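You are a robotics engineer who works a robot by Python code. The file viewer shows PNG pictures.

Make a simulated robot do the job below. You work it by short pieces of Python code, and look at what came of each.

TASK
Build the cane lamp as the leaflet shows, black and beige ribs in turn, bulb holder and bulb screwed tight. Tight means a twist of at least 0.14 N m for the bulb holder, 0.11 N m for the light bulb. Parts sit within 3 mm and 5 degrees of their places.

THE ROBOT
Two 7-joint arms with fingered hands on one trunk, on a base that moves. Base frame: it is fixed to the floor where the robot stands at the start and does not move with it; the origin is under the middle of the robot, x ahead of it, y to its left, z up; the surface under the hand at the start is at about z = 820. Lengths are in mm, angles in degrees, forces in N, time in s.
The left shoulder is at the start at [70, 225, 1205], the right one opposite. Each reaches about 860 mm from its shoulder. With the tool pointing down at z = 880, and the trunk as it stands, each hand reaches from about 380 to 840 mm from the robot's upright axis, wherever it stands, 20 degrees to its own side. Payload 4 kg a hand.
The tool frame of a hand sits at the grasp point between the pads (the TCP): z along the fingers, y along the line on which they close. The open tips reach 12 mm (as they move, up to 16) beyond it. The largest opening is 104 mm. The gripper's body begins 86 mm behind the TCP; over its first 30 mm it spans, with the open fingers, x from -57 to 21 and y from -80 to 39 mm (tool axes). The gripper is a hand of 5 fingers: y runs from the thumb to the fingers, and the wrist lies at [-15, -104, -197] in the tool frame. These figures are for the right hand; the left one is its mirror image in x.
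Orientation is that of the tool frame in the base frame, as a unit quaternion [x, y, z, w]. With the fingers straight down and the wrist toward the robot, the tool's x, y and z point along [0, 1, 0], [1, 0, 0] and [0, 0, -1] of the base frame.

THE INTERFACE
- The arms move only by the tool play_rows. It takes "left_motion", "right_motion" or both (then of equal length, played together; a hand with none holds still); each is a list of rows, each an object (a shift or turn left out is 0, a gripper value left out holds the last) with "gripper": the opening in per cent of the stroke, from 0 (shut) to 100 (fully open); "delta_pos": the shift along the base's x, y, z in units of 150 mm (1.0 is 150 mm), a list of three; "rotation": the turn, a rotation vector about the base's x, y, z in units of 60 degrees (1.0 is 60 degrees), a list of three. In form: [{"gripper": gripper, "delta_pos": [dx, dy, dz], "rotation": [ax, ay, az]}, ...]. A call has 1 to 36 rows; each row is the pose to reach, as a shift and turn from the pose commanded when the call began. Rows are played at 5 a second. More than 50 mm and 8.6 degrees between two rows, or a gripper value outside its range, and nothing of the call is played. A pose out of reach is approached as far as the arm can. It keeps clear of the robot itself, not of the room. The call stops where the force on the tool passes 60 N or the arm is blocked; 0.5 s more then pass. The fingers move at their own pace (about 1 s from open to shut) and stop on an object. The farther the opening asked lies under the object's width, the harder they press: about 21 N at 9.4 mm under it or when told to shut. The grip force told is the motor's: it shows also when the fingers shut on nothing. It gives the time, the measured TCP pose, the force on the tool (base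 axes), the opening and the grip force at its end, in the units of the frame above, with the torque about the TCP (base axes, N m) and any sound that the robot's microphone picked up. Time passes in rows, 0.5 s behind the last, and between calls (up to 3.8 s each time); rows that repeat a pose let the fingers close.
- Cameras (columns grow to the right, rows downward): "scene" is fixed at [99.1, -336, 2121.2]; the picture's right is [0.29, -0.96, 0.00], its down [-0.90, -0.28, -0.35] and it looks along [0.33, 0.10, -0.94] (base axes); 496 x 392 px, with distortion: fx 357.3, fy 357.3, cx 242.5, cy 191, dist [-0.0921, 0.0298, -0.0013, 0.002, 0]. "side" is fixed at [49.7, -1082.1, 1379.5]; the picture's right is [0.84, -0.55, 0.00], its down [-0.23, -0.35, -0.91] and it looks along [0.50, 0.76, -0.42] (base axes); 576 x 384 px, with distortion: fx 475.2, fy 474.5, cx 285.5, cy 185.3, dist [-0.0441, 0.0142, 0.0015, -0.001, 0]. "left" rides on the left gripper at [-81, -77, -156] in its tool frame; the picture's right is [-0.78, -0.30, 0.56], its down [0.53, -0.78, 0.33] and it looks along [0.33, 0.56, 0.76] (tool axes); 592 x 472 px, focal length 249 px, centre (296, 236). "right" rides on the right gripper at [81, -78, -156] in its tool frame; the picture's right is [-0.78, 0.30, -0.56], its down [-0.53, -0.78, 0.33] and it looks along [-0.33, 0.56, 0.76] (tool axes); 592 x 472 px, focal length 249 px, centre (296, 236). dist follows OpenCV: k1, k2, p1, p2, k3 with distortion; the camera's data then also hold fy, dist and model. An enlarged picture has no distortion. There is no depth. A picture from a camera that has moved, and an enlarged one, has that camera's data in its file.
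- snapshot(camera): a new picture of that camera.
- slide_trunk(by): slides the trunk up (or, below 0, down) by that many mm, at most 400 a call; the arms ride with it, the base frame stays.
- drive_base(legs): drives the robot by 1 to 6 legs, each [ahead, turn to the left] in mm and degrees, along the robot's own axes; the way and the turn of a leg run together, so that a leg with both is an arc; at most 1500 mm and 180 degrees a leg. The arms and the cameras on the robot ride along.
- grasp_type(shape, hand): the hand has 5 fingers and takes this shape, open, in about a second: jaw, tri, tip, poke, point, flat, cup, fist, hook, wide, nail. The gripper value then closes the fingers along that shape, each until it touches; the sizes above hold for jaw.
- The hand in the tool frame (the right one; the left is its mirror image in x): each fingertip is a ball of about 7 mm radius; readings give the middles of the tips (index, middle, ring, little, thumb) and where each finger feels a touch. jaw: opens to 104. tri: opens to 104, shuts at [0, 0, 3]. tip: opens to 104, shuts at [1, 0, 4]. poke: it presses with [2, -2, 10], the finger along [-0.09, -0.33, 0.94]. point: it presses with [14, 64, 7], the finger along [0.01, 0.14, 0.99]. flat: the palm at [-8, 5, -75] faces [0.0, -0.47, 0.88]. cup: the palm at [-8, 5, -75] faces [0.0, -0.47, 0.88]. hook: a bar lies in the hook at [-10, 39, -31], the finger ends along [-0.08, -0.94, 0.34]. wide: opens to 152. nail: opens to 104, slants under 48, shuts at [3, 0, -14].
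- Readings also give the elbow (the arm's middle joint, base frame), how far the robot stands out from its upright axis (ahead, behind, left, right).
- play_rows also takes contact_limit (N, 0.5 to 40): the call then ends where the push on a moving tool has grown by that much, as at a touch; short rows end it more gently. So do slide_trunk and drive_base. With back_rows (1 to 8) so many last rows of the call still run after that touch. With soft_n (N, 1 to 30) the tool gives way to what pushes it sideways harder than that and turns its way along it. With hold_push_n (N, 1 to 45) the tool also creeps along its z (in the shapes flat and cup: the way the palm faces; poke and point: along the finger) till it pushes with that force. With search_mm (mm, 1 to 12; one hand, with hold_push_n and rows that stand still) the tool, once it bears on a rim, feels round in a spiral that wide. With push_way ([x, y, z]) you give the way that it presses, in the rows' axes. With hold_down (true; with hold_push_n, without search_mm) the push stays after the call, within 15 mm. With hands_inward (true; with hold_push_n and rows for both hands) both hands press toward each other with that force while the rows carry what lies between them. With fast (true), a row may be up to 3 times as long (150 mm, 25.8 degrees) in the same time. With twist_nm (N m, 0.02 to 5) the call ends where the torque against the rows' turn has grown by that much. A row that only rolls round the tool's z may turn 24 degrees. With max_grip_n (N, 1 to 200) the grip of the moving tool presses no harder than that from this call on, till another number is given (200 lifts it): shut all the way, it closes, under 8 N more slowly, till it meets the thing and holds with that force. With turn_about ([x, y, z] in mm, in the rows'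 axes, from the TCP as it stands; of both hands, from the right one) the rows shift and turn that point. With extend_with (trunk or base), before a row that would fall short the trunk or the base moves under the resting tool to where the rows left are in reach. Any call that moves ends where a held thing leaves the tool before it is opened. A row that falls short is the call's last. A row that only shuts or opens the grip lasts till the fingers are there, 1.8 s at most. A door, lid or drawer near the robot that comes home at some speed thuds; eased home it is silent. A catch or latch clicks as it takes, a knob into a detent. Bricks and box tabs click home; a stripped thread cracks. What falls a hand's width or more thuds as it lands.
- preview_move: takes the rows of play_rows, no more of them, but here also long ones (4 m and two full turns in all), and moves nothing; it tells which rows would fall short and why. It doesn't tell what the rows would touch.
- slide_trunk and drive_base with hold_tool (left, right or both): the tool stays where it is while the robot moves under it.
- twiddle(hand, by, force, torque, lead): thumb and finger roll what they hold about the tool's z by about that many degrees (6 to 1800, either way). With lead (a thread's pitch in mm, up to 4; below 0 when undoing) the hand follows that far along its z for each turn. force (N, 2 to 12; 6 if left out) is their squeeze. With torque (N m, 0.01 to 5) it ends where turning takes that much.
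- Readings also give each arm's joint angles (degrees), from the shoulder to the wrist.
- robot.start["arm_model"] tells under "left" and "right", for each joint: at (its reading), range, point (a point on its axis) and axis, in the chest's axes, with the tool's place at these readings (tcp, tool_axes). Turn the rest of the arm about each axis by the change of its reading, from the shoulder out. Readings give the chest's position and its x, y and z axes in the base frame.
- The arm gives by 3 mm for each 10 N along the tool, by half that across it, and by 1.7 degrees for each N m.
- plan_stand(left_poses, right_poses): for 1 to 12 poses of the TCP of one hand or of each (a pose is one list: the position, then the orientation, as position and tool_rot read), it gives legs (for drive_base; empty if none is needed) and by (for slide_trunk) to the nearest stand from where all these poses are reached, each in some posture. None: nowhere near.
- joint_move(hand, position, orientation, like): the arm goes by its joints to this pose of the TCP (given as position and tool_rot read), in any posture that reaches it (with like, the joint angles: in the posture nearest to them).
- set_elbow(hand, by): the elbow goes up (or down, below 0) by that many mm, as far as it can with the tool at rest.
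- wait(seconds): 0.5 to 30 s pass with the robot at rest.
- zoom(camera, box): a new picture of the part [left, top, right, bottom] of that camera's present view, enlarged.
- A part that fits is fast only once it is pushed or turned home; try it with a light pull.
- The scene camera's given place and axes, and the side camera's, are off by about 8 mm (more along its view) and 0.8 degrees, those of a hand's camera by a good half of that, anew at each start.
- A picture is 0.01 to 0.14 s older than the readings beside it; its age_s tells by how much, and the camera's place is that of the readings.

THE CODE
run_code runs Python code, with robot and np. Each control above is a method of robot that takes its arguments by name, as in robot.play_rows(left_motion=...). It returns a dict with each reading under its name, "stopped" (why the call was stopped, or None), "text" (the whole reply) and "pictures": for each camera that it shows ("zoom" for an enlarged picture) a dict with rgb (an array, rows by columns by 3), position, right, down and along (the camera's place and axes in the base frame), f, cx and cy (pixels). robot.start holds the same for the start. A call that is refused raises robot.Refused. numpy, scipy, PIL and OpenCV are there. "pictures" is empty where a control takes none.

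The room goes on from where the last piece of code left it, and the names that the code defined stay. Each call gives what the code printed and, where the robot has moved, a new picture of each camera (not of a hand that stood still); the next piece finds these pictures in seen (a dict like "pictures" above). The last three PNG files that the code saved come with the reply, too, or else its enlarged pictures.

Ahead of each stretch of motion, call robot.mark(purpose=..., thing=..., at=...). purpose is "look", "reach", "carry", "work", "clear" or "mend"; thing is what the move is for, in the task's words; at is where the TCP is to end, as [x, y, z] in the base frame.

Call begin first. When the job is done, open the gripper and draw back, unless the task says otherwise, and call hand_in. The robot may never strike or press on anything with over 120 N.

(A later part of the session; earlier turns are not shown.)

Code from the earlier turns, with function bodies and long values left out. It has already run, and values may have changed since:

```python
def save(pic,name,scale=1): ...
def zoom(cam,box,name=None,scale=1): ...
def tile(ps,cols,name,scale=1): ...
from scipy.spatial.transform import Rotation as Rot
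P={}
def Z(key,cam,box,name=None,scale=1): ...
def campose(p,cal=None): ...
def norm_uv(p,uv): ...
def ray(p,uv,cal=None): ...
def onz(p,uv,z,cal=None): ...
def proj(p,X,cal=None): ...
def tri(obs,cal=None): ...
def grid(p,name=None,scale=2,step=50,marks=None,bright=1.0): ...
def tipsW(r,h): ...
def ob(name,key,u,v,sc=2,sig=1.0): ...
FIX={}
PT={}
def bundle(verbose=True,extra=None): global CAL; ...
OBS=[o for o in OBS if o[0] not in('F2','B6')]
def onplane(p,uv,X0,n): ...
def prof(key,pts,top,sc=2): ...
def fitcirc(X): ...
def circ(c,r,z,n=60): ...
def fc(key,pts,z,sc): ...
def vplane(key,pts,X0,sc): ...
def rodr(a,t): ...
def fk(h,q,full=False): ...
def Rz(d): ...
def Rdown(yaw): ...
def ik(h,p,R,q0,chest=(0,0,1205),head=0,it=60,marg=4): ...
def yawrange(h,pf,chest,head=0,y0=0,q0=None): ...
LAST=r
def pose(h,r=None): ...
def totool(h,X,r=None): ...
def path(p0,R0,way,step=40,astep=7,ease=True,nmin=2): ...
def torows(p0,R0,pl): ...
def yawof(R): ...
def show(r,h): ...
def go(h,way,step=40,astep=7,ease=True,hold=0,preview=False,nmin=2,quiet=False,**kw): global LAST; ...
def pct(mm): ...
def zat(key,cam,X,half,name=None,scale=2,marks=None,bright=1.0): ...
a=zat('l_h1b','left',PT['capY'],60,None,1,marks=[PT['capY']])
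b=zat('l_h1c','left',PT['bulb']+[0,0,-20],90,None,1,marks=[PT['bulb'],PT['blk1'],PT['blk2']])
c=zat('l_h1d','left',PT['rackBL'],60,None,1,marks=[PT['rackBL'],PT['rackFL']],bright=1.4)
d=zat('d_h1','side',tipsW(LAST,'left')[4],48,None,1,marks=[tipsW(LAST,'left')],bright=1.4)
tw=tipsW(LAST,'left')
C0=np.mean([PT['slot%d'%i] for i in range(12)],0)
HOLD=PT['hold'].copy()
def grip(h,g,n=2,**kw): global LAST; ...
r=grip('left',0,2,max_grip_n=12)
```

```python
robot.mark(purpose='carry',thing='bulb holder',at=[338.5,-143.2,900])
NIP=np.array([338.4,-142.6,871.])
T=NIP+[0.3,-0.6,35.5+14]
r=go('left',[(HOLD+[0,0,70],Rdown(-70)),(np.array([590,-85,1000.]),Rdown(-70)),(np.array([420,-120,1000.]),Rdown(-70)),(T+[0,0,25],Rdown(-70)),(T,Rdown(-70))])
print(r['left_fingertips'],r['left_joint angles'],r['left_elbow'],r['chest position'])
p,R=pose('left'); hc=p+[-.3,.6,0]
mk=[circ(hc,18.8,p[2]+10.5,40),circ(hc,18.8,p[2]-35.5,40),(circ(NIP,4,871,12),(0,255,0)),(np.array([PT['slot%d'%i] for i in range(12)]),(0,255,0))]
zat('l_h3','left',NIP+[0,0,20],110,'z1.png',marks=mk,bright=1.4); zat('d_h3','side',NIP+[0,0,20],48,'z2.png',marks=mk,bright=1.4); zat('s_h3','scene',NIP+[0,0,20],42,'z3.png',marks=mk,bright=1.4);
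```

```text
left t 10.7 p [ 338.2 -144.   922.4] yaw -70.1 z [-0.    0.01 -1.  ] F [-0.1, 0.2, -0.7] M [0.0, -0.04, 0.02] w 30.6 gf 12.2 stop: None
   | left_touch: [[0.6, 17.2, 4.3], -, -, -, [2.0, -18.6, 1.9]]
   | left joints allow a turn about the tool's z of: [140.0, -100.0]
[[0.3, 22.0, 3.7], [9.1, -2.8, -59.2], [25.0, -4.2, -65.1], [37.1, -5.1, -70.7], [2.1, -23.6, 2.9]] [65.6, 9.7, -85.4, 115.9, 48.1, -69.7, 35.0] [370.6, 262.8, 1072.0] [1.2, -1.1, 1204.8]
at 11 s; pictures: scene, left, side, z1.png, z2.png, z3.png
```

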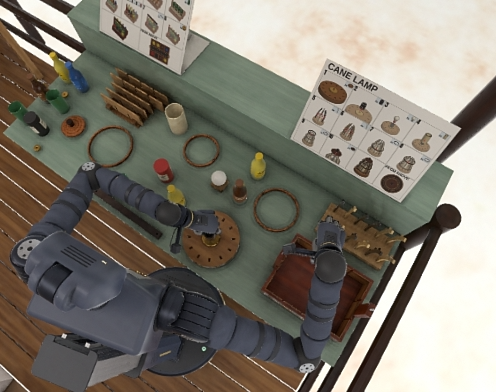

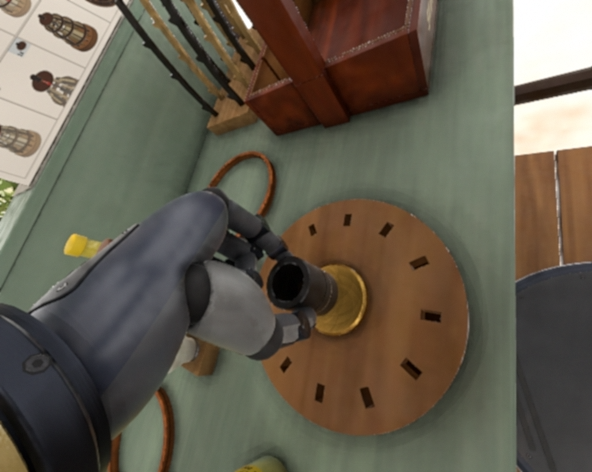

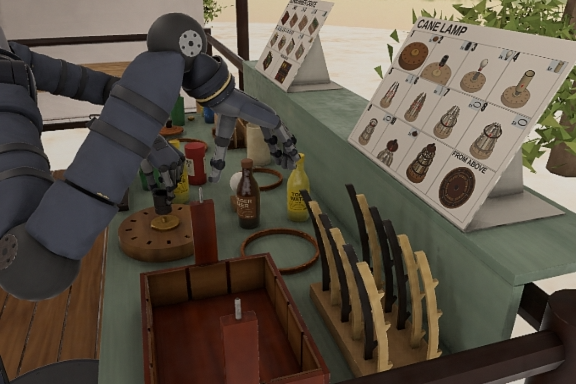

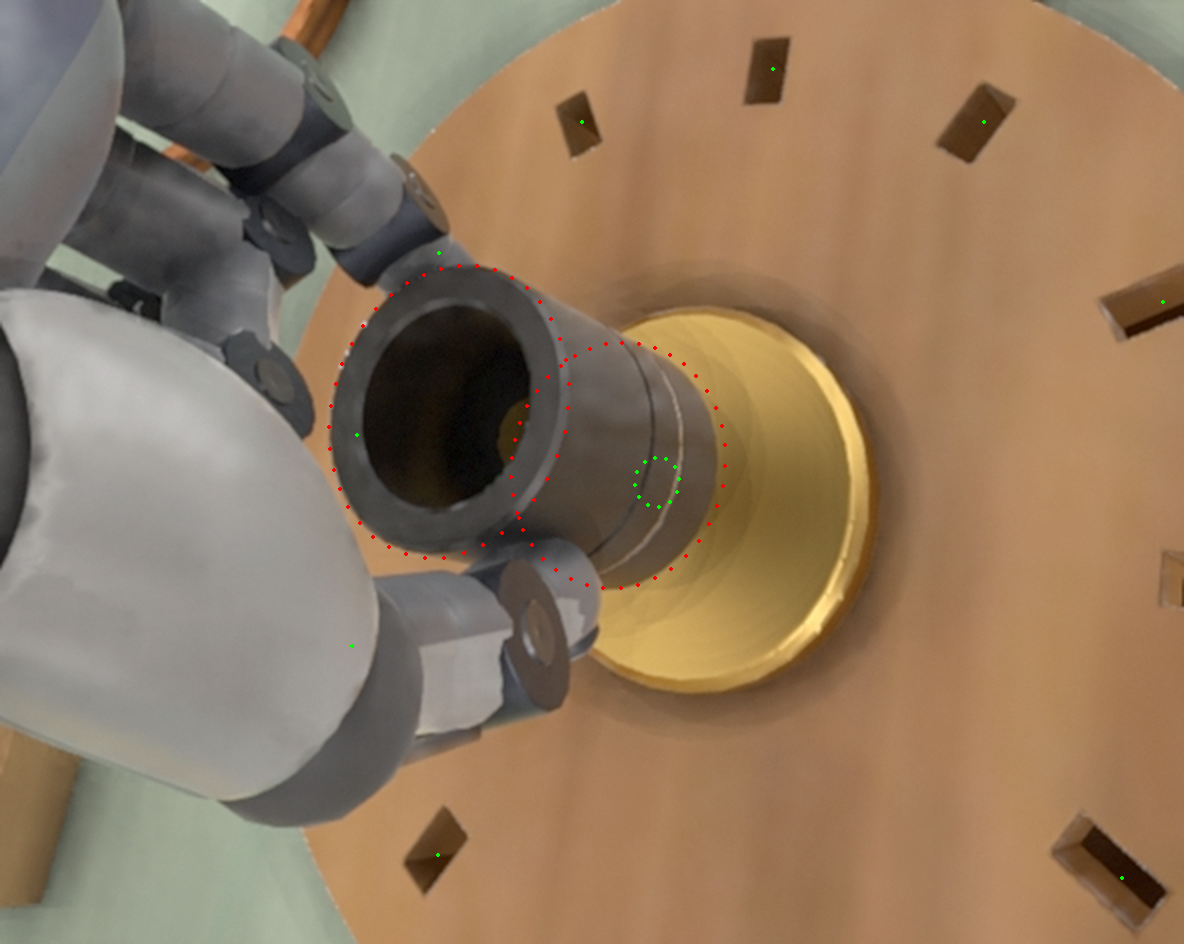

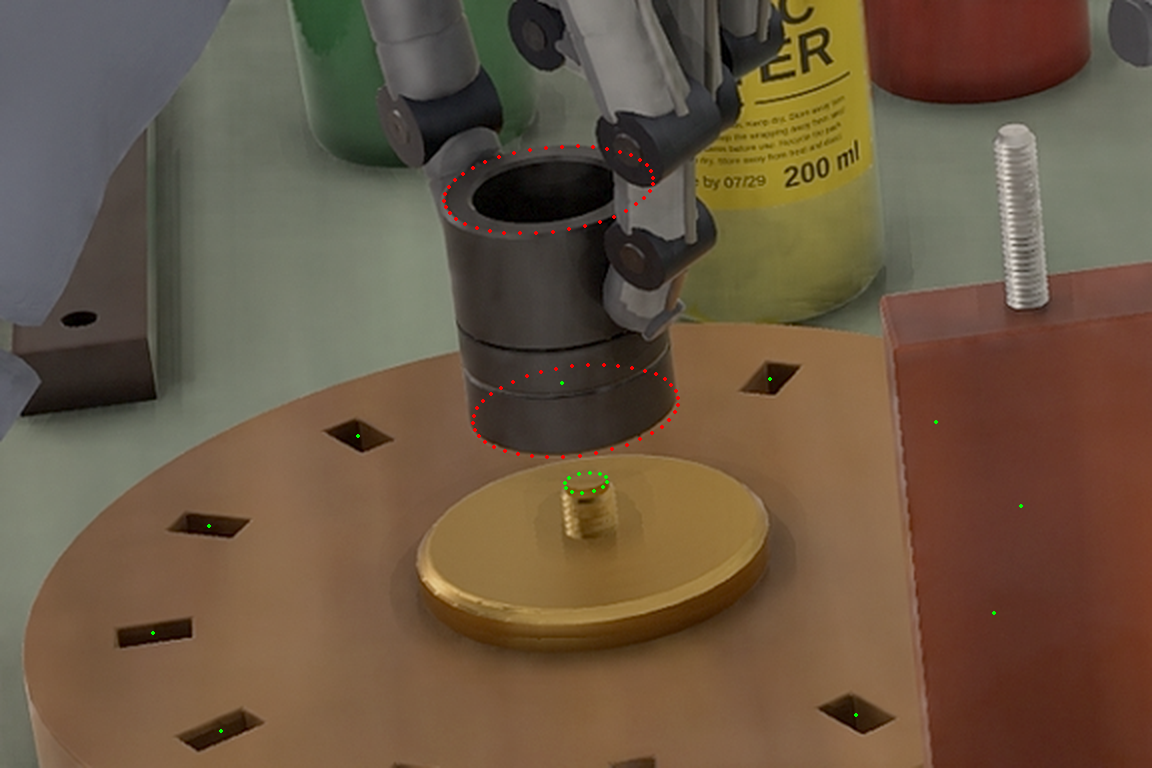

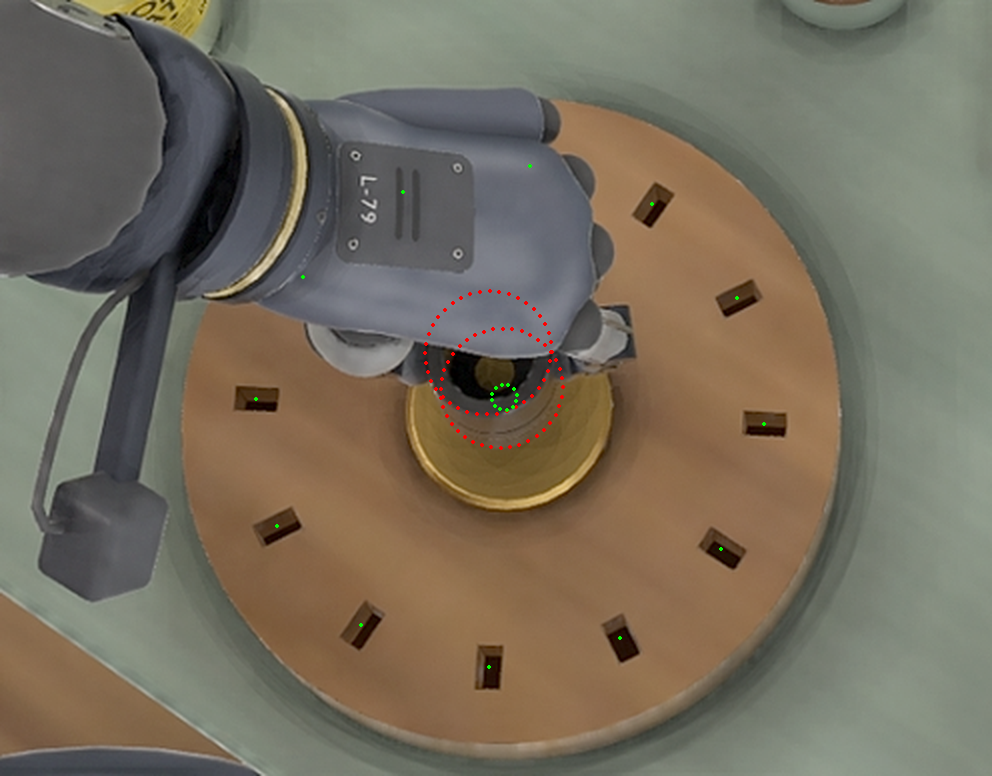

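```python
from scipy.ndimage import map_coordinates, gaussian_filter
def edgefit(p,polys,rng=10,sig=1.0,step=0.5):
    """2D shift that lays the projected segments on the strongest edges"""
    g=gaussian_filter(np.log(np.asarray(p['rgb']).astype(float).mean(2)+8),sig); gy,gx=np.gradient(g)
    pts=[];nr=[]
    for A,B in polys:
        a,b=proj(p,np.array([A,B])); d=b-a; L=np.linalg.norm(d); n=np.array([-d[1],d[0]])/L
        for f in np.linspace(.15,.85,max(4,int(L/2))): pts.append(a+f*d); nr.append(n)
    pts=np.array(pts)-.5; nr=np.array(nr); H,W=g.shape
    if pts.min()<3 or pts[:,0].max()>W-3 or pts[:,1].max()>H-3: return None,0
    def sc(s):
        q=(pts+s).T[::-1]; return np.sqrt(np.abs(map_coordinates(gx,q,order=1)*nr[:,0]+map_coordinates(gy,q,order=1)*nr[:,1])).mean()
    best=max(((sc(np.array([i,j])),i,j) for i in range(-rng,rng+1) for j in range(-rng,rng+1)))
    best=max(((sc(np.array([best[1]+i,best[2]+j])),best[1]+i,best[2]+j) for i in np.arange(-1,1.01,.25) for j in np.arange(-1,1.01,.25)))
    return np.array(best[1:]),best[0]
def slotpoly(i):
    c=PT['slot%d'%i]; a=np.radians(14.4-30*i); e=np.array([np.cos(a),np.sin(a),0]); t=np.array([-e[1],e[0],0])
    k=[c+6.85*e*s1+3.8*t*s2 for s1,s2 in((1,1),(1,-1),(-1,-1),(-1,1))]; return [(k[j],k[(j+1)%4]) for j in range(4)]
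def obs_slots(key,idx,add=True):
    out=[]
    for i in idx:
        s,q=edgefit(P[key],slotpoly(i),8)
        if s is None: continue
        u=proj(P[key],PT['slot%d'%i])+s; out.append(u); print(i,s,round(q,2),end='; ')
        if add: ob('slot%d'%i,key,u[0],u[1],1,.6)
    print(); return np.array(out)
Z('l_h3b','left',[265,195,505,425]); u=obs_slots('l_h3b',[2,3,4,5,6,7,8,9,10]); grid(P['l_h3b'],'z1.png',1.5,marks=[u])
Z('l_h3c','left',[110,0,330,145]); grid(P['l_h3c'],'z2.png',2,marks=[proj(P['l_h3c'],np.array([PT[k] for k in['rackBL','rackFL','crBL','B1']]))],bright=1.4)
r=go('left',[(np.array([339.1,-143.4,909.5]),Rdown(-70))],step=8,nmin=2)
r=go('left',[(np.array([339.1,-143.4,896.]),Rdown(-70))],step=2,ease=False,contact_limit=3)
zat('d_h4','side',NIP+[0,0,20],48,'z3.png',bright=1.4);
```

```text
2 [-3.   -2.25] 0.31; 3 [-1.5  1. ] 0.53; 4 [-2.25  0.5 ] 0.54; 5 [-3.25  0.5 ] 0.53; 6 [-4.5   0.25] 0.52; 7 [-6.   -2.25] 0.46; 8 [-6.25 -2.5 ] 0.49; 9 [-4.25 -2.5 ] 0.51; 10 [-2.5 -2.5] 0.53; 
left t 12.0 p [ 338.7 -143.4  909. ] yaw -70.2 z [ 0. -0. -1.] F [-0.2, 0.1, -0.4] M [0.01, -0.02, 0.04] w 30.6 gf 12.4 stop: None
   | left_touch: [[0.5, 16.7, 3.9], -, -, -, [1.6, -19.7, 2.6]]
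   | left joints allow a turn about the tool's z of: [140.0, -100.0]
left t 13.9 p [ 340.  -143.8  901. ] yaw -70.2 z [ 0. -0. -1.] F [-0.1, -2.0, -0.5] M [-0.02, 0.01, 0.02] w 30.8 gf 11.6 stop: stopped in row 7 (left hand): the force on the tool changed by as much as was asked; the commanded pose now lies on the row's line, as far along as the tool got
   | left_touch: [[0.1, 18.4, 3.5], -, -, -, [1.0, -19.5, 2.9]]
   | left joints allow a turn about the tool's z of: [140.0, -100.0]
   | stopped in row 7 (left hand): the force on the tool changed by as much as was asked; the commanded pose now lies on the row's line, as far along as the tool got
at 14 s; pictures: scene, left, side, z1.png, z2.png, z3.png
```

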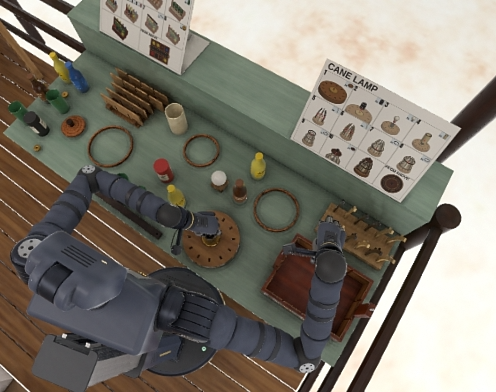

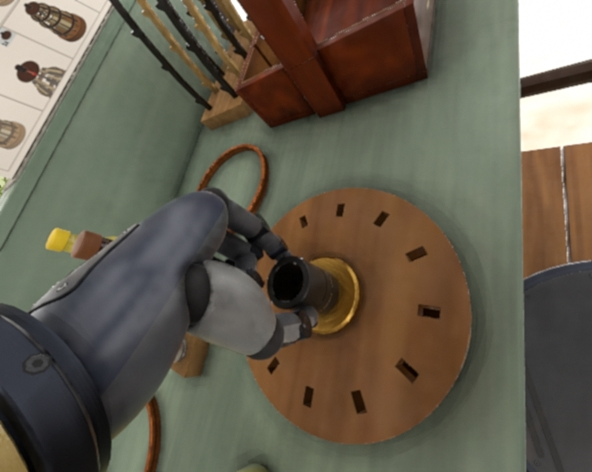

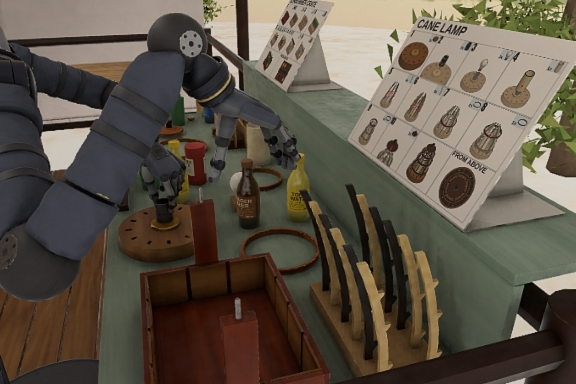

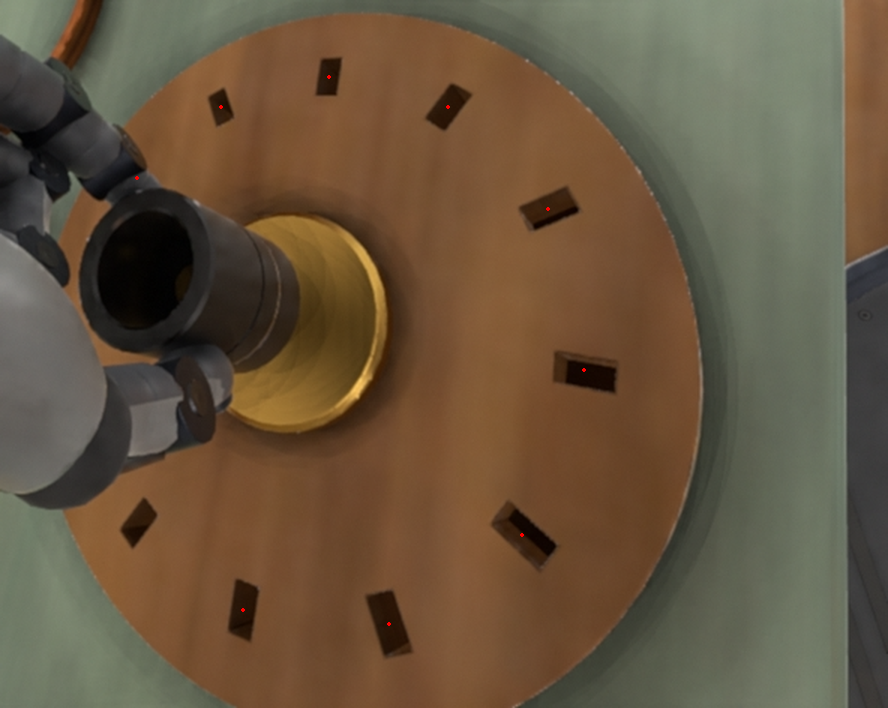

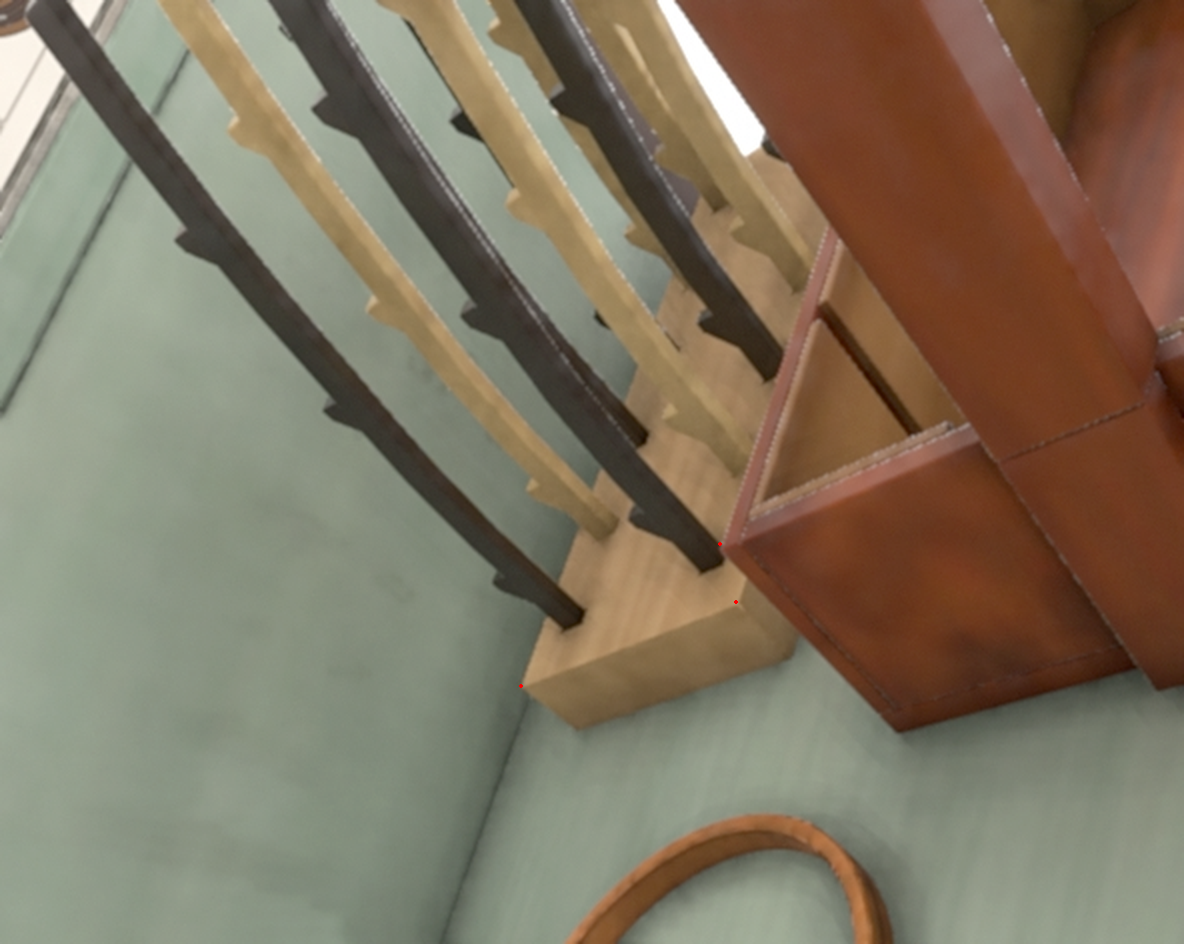

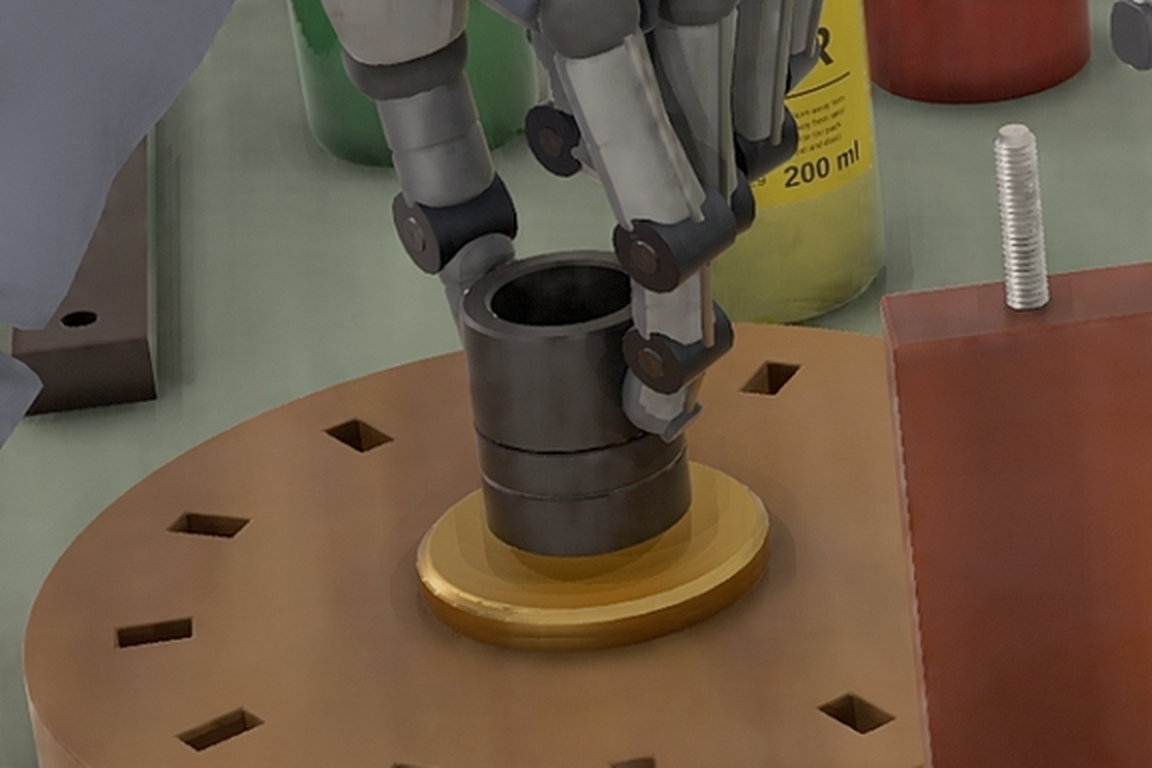

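```python
OBS=[o for o in OBS if not(o[0]=='slot2' and o[1]=='l_h3b')]
ob('rackBL','l_h3c',523,684); ob('rackFL','l_h3c',739,602); ob('crBL','l_h3c',724,546)
robot.mark(purpose='work',thing='bulb holder',at=[339,-143,895])
r=robot.twiddle(hand='left',by=360,force=8,torque=0.2,lead=1.5); LAST=r; show(r,'left'); print(r['left_fingertips'])
zat('d_h5','side',NIP+[0,0,20],48,'z3.png',bright=1.4);
```

```text
left t 36.4 p [ 339.8 -143.5  898. ] yaw -70.2 z [-0.01 -0.   -1.  ] F [-0.5, 0.2, -0.4] M [0.0, 0.02, 0.02] w 39.7 gf 0.2 stop: None
   | fingers rolled: 360.0
   | strokes: 11
[[0.3, 24.9, 3.9], [7.9, -2.5, -51.0], [25.0, -5.2, -59.1], [36.9, -6.2, -64.9], [2.4, -29.0, 3.5]]
at 36 s; pictures: scene, left, side, z3.png
```

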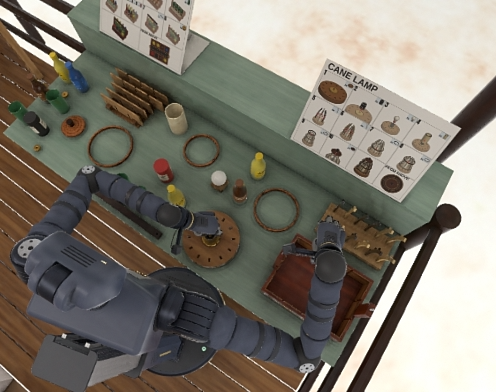

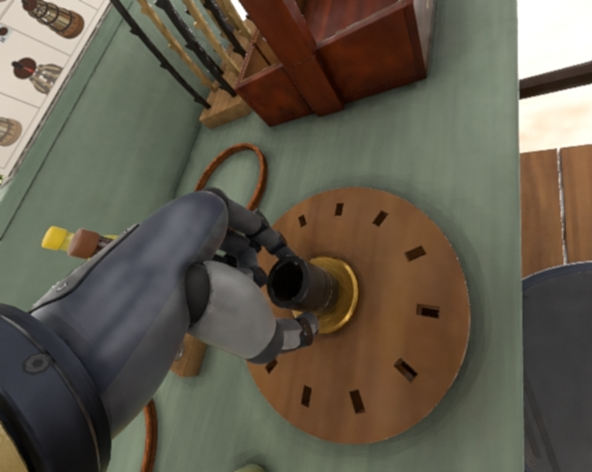

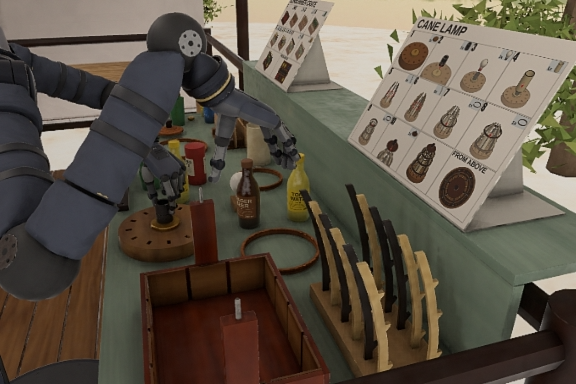

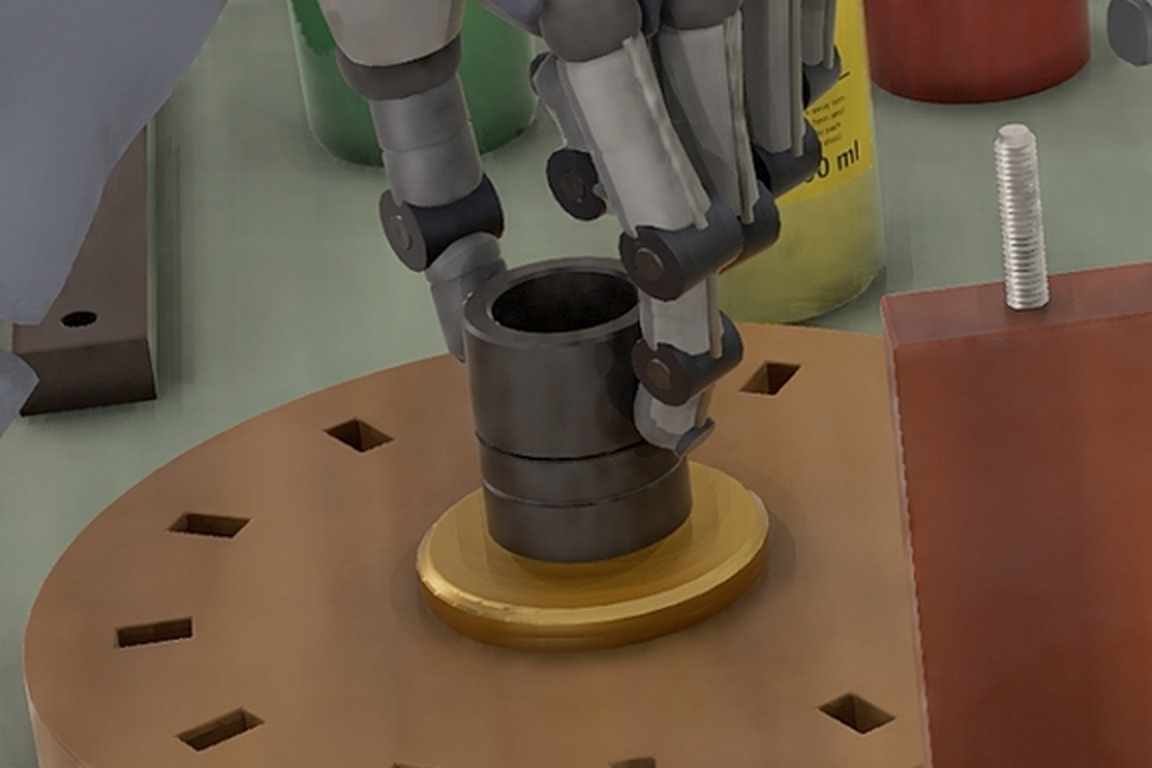

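```python
r=robot.twiddle(hand='left',by=960,force=8,torque=0.2,lead=1.5); LAST=r; show(r,'left'); print(r['left_fingertips'])
zat('d_h6','side',NIP+[0,0,20],48,'z3.png',bright=1.4,marks=[circ(NIP,18.8,859.5,40),(np.array([PT['slot%d'%i] for i in range(12)]),(0,255,0))]);
```

```text
left t 90.2 p [ 339.8 -142.6  896.7] yaw -70.0 z [-0. -0. -1.] F [0.5, 0.1, 0.6] M [0.0, 0.02, -0.03] w 42.9 gf 0.1 stop: None
   | left_mean force: [0.36, -0.38, -0.15]
   | fingers rolled: 964.0
   | strokes: 26
[[-1.1, 27.8, 3.2], [7.5, -3.4, -50.6], [24.0, -7.2, -58.0], [36.0, -7.9, -65.8], [1.2, -28.8, 3.1]]
at 90 s; pictures: scene, side, z3.png
```

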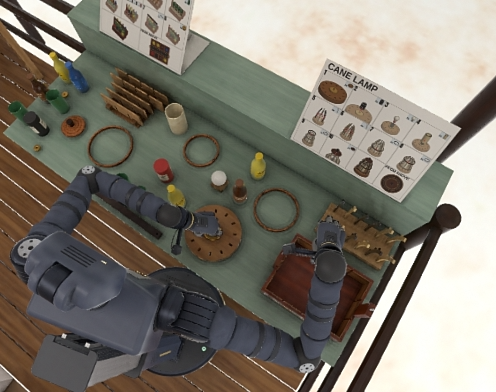

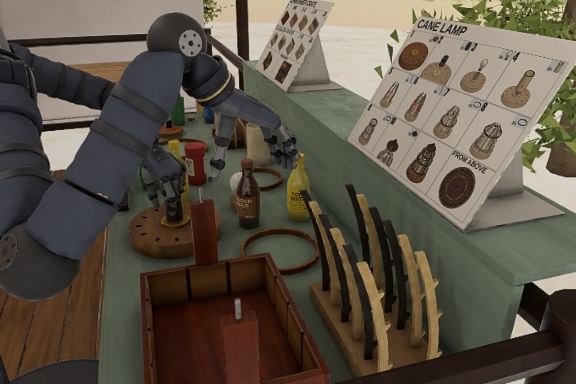

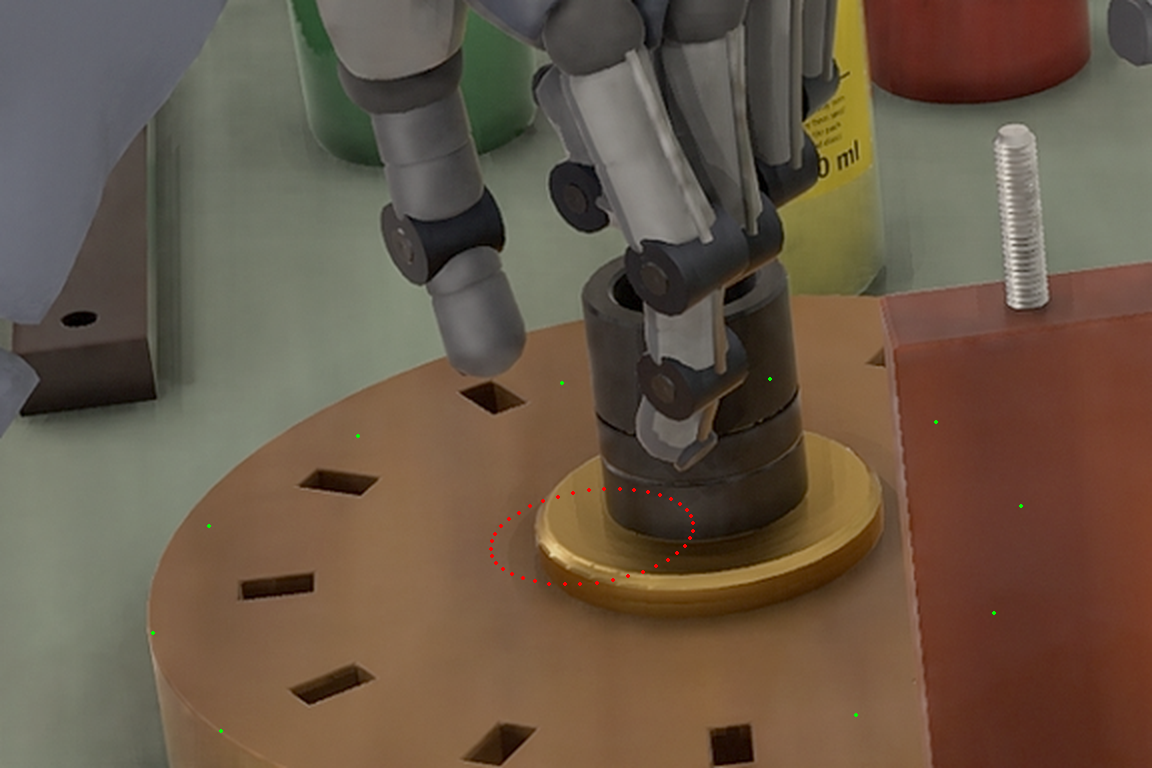

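```python
BASE=dict(c=C0.copy(),a=14.4)
def slotc(i,B=None):
    B=B or BASE; a=np.radians(B['a']-30*i); return B['c']+80.8*np.array([np.cos(a),np.sin(a),0])
def slotedges(i,B=None):
    B=B or BASE; c=slotc(i,B); a=np.radians(B['a']-30*i); e=np.array([np.cos(a),np.sin(a),0]); t=np.array([-e[1],e[0],0])
    k=[c+6.85*e*s1+3.8*t*s2 for s1,s2 in((1,1),(1,-1),(-1,-1),(-1,1))]; return [(k[j],k[(j+1)%4]) for j in range(4)]
zat('s_b2','scene',C0+[20,0,0],42,'z1.png',bright=1.4)
zat('l_b2','left',C0+[10,0,10],130,'z2.png',bright=1.4);
```

```text
at 90 s; pictures: z1.png, z2.png
```

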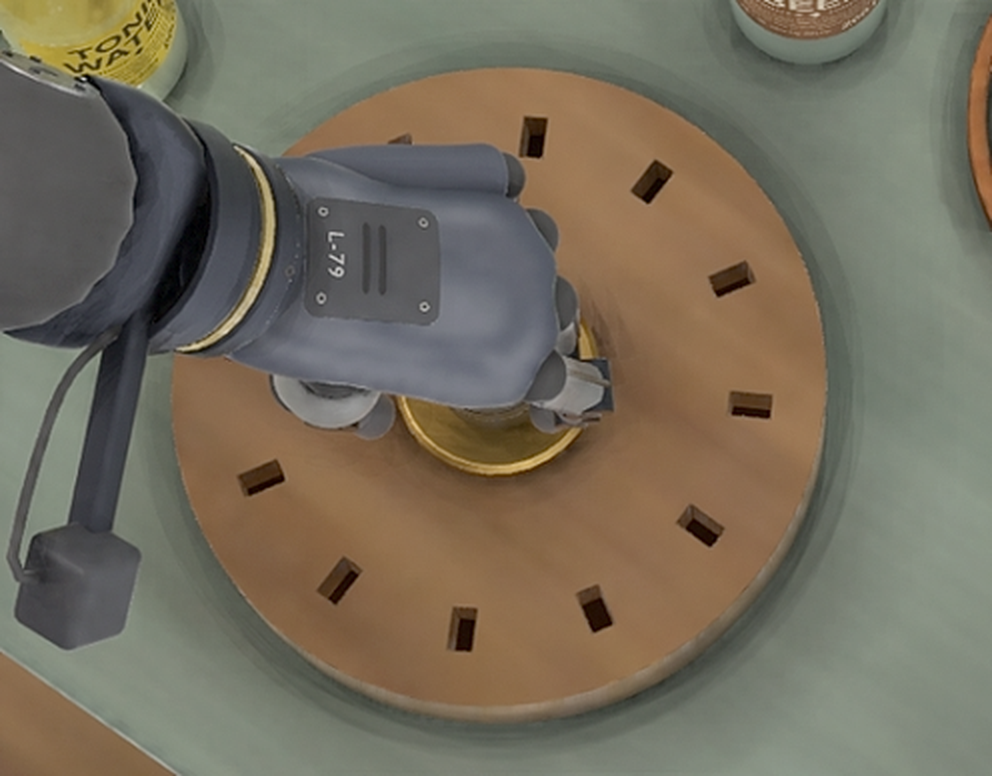

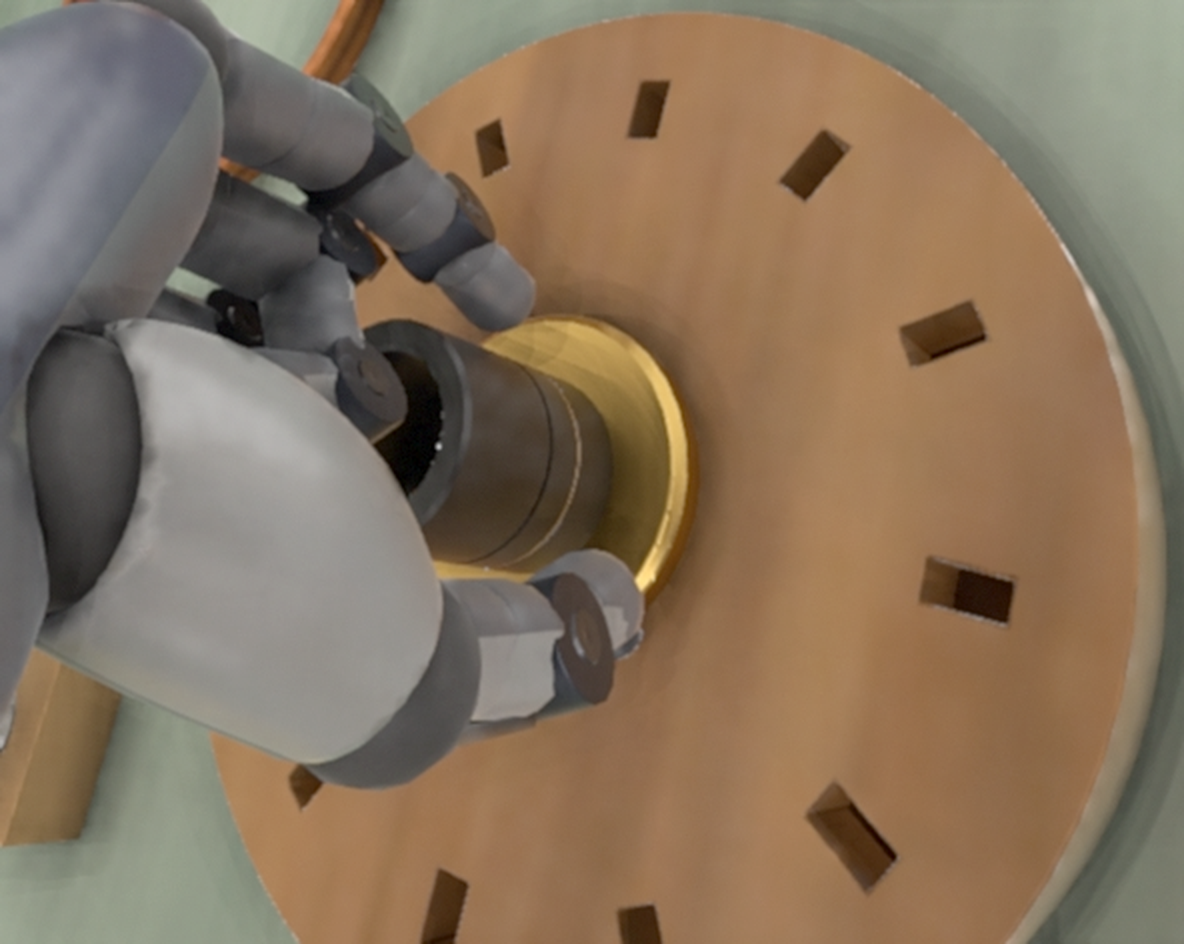

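```python
from scipy.optimize import minimize
s=bundle(); C0=np.mean([PT['slot%d'%i] for i in range(12)],0); print(C0); ZB=C0[2]
def gradimg(p,sig):
    g=gaussian_filter(np.log(np.asarray(p['rgb']).astype(float).mean(2)+8),sig); gy,gx=np.gradient(g); return gx,gy
def escore(p,G,A,B,per=False):
    """A,B: 3D points a little apart along an edge; returns edge strength across it"""
    a=proj(p,A); b=proj(p,B); d=b-a; n=np.c_[-d[:,1],d[:,0]]/np.linalg.norm(d,axis=1)[:,None]; q=(a-.5).T[::-1]
    v=np.sqrt(np.abs(map_coordinates(G[0],q,order=1)*n[:,0]+map_coordinates(G[1],q,order=1)*n[:,1])+1e-4)
    return v if per else v.mean()
def baseedges(B,idx=range(12),rim=True):
    A=[];D=[]
    for i in idx:
        for a,b in slotedges(i,B):
            n=int(np.linalg.norm(b-a)/1.5)
            for f in np.linspace(.15,.85,n): A.append(a+f*(b-a)); D.append(b-a)
    if rim:
        for t in np.radians(np.arange(0,360,3)): A.append(B['c']+103.8*np.array([np.cos(t),np.sin(t),0])); D.append([-np.sin(t),np.cos(t),0])
    A=np.array(A); D=np.array(D); return A,A+D/np.linalg.norm(D,axis=1)[:,None]*.5
def fitbase(key,B0,sigs=(3,1.2),rim=False,idx=range(12)):
    p=P[key]; A0,B1=baseedges(dict(c=np.zeros(3),a=0),idx,rim); x=np.array([B0['c'][0],B0['c'][1],B0['a']])
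    for sg in sigs:
        G=gradimg(p,sg)
        def f(x):
            R=Rz(x[2]); c=np.array([x[0],x[1],B0['c'][2]]); return -escore(p,G,A0@R.T+c,B1@R.T+c)
        x=minimize(f,x,method='Nelder-Mead',options=dict(initial_simplex=x+np.r_[np.zeros((1,3)),np.eye(3)*.3*sg],xatol=.02,fatol=1e-5)).x
    return dict(c=np.array([x[0],x[1],B0['c'][2]]),a=x[2]),-f(x)
X=onz(P['s_b2'],np.array([(533,136),(652,182),(732,279),(751,404),(700,525),(594,609),(463,629),(339,580),(261,477)])/2,ZB); c,rr,e=fitcirc(X); print(c,rr,e)
B=dict(c=np.r_[c,ZB],a=np.degrees(np.arctan2(*(X[0,:2]-c)[::-1])))
for k in['s_b2','d_h6','l_b2']: print(k,fitbase(k,B))
BASE=fitbase('s_b2',B)[0]
cc=BASE['c']
grid(P['d_h6'],'z1.png',marks=[proj(P['d_h6'],circ(cc,18.8,859.5,40)),proj(P['d_h6'],circ(cc,31,859.5,60)),(proj(P['d_h6'],circ(cc,18.8,905.5,40)),(0,255,0))],bright=1.4);
print(vplane('d_h4',[(464,310),(487,520)],NIP,2),vplane('d_h5',[(465,316),(487,526)],NIP,2),vplane('d_h6',[(583,302),(606,506)],np.r_[cc[:2],880],2))
```

```text
scene [ 0.11 -0.19 -0.2 ] [ 4.75  4.76 -5.21]
side [ 0.49 -0.02  0.02] [-0.4   0.59  1.07]
left [0.19 0.13 0.05] [ 1.03 -0.43  5.79]
right [ 0.57 -0.3   0.3 ] [-0.8   1.95 -0.25]
rms 0.48464995844301745
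  big hold l_a [0.35 2.2 ]
  big red l_b [ 0.26 -3.63]
[ 339.05 -142.93  852.49]
[ 362.24 -142.96] 80.6864313755798 0.1698991759529676
s_b2 ({'c': array([ 362.14, -143.06,  852.49]), 'a': np.float64(11.006869897466185)}, np.float64(0.4747552365431449))
d_h6 ({'c': array([ 362.35, -142.54,  852.49]), 'a': np.float64(11.183919422111003)}, np.float64(0.35330620799700657))
l_b2 ({'c': array([ 362.34, -142.91,  852.49]), 'a': np.float64(11.216253245472418)}, np.float64(0.3460240867722395))
[[-17.29 909.9 ]
 [-17.99 865.81]] [[-17.24 908.66]
 [-18.13 864.54]] [[-18.73 905.25]
 [-18.94 861.84]]
at 90 s; pictures: z1.png
```

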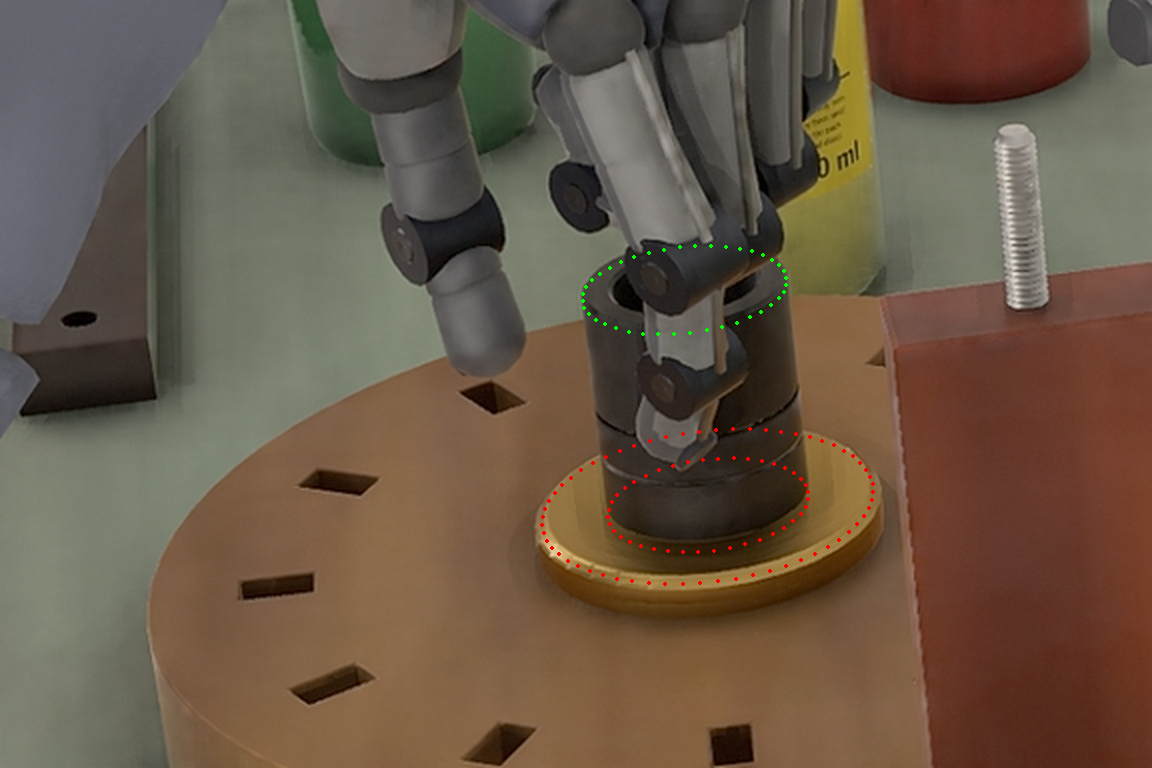

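```python
def Rtilt(yaw,tx=0,ty=0):
    """down, then tilted about the tool's own x and y (deg)"""
    return Rdown(yaw)@Rot.from_euler('y',ty,degrees=True).as_matrix()@Rot.from_euler('x',tx,degrees=True).as_matrix()
RH=Rtilt(10,0,15); print(RH)
HP=np.array([340.5,-226,ZB+11])
wayR=[(np.array([360,-330,1092.]),Rtilt(5,0,5),pct(30)),(np.array([343,-245,990.]),Rtilt(10,0,12),pct(20)),(HP+[0,0,10],RH,pct(20))]
go('right',wayR,preview=True)
q=np.array(LAST['right_joint angles'])
for p,R,g in path(*pose('right'),wayR):
    q,e=ik('right',p,R,q); pts=fk('right',q,True)[2]+[0,0,1205]; print(p,q.round(),round(e,1),pts[3].round(),pts[5].round())
```

```text
[[-0.17  0.98 -0.04]
 [ 0.95  0.17  0.25]
 [ 0.26  0.   -0.97]]
12 right hand would fall short: row 6, 7, 8, 9, 10, 11, 12 (row 6: joint 4 at its end (1 is at the shoulder); short by 31.0 mm and 2.0 degrees; another posture of the arm reaches the last pose; with extend_with the robot looks for a place from which the rows are in reach)
right fingertips at the last pose, as now bent (base frame): [[395.0, -209.0, 873.0], [399.0, -225.0, 868.0], [402.0, -242.0, 867.0], [404.0, -262.0, 882.0], [281.0, -236.0, 872.0]]
[ 372.91 -458.94 1099.74] [-18.  66.  56. 124.  79. -96.  14.] 0.0 [  44. -534. 1090.] [ 269. -478. 1297.]
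[ 369.55 -416.75 1098.66] [-22.  69.  56. 130.  82. -93.  22.] 0.0 [  41. -538. 1104.] [ 266. -442. 1295.]
[ 365.87 -378.35 1096.61] [-23.  71.  55. 135.  83. -91.  28.] 0.0 [  45. -542. 1116.] [ 263. -410. 1293.]
[ 361.91 -344.18 1093.65] [-22.  73.  52. 139.  84. -88.  34.] 0.0 [  51. -546. 1127.] [ 260. -382. 1289.]
[ 357.38 -313.74 1086.28] [-23.  76.  50. 140.  85. -84.  39.] 19.5 [  56. -549. 1141.] [ 266. -371. 1284.]
[ 351.47 -284.25 1060.49] [-25.  76.  45. 140.  82. -78.  42.] 50.4 [  56. -549. 1141.] [ 278. -366. 1258.]
[ 345.95 -259.57 1024.08] [-27.  75.  36. 140.  75. -72.  44.] 76.4 [  51. -546. 1132.] [ 287. -363. 1216.]
[ 342.91 -244.37  987.83] [-27.  72.  26. 140.  67. -67.  43.] 83.0 [  43. -541. 1112.] [ 287. -357. 1169.]
[ 341.68 -235.28  952.67] [-26.  68.  16. 140.  58. -64.  43.] 78.9 [  36. -533. 1090.] [ 282. -347. 1126.]
[ 340.82 -228.6   914.4 ] [-25.  63.   7. 140.  49. -61.  41.] 59.0 [  25. -520. 1064.] [ 271. -332. 1086.]
[ 340.53 -226.25  886.01] [-26.  59.   3. 140.  43. -59.  40.] 34.2 [  14. -509. 1046.] [ 261. -321. 1062.]
[ 340.5  -226.    873.49] [-27.  58.   1. 140.  41. -57.  39.] 20.9 [   9. -505. 1040.] [ 256. -316. 1053.]
at 90 s; pictures: scene, side
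```

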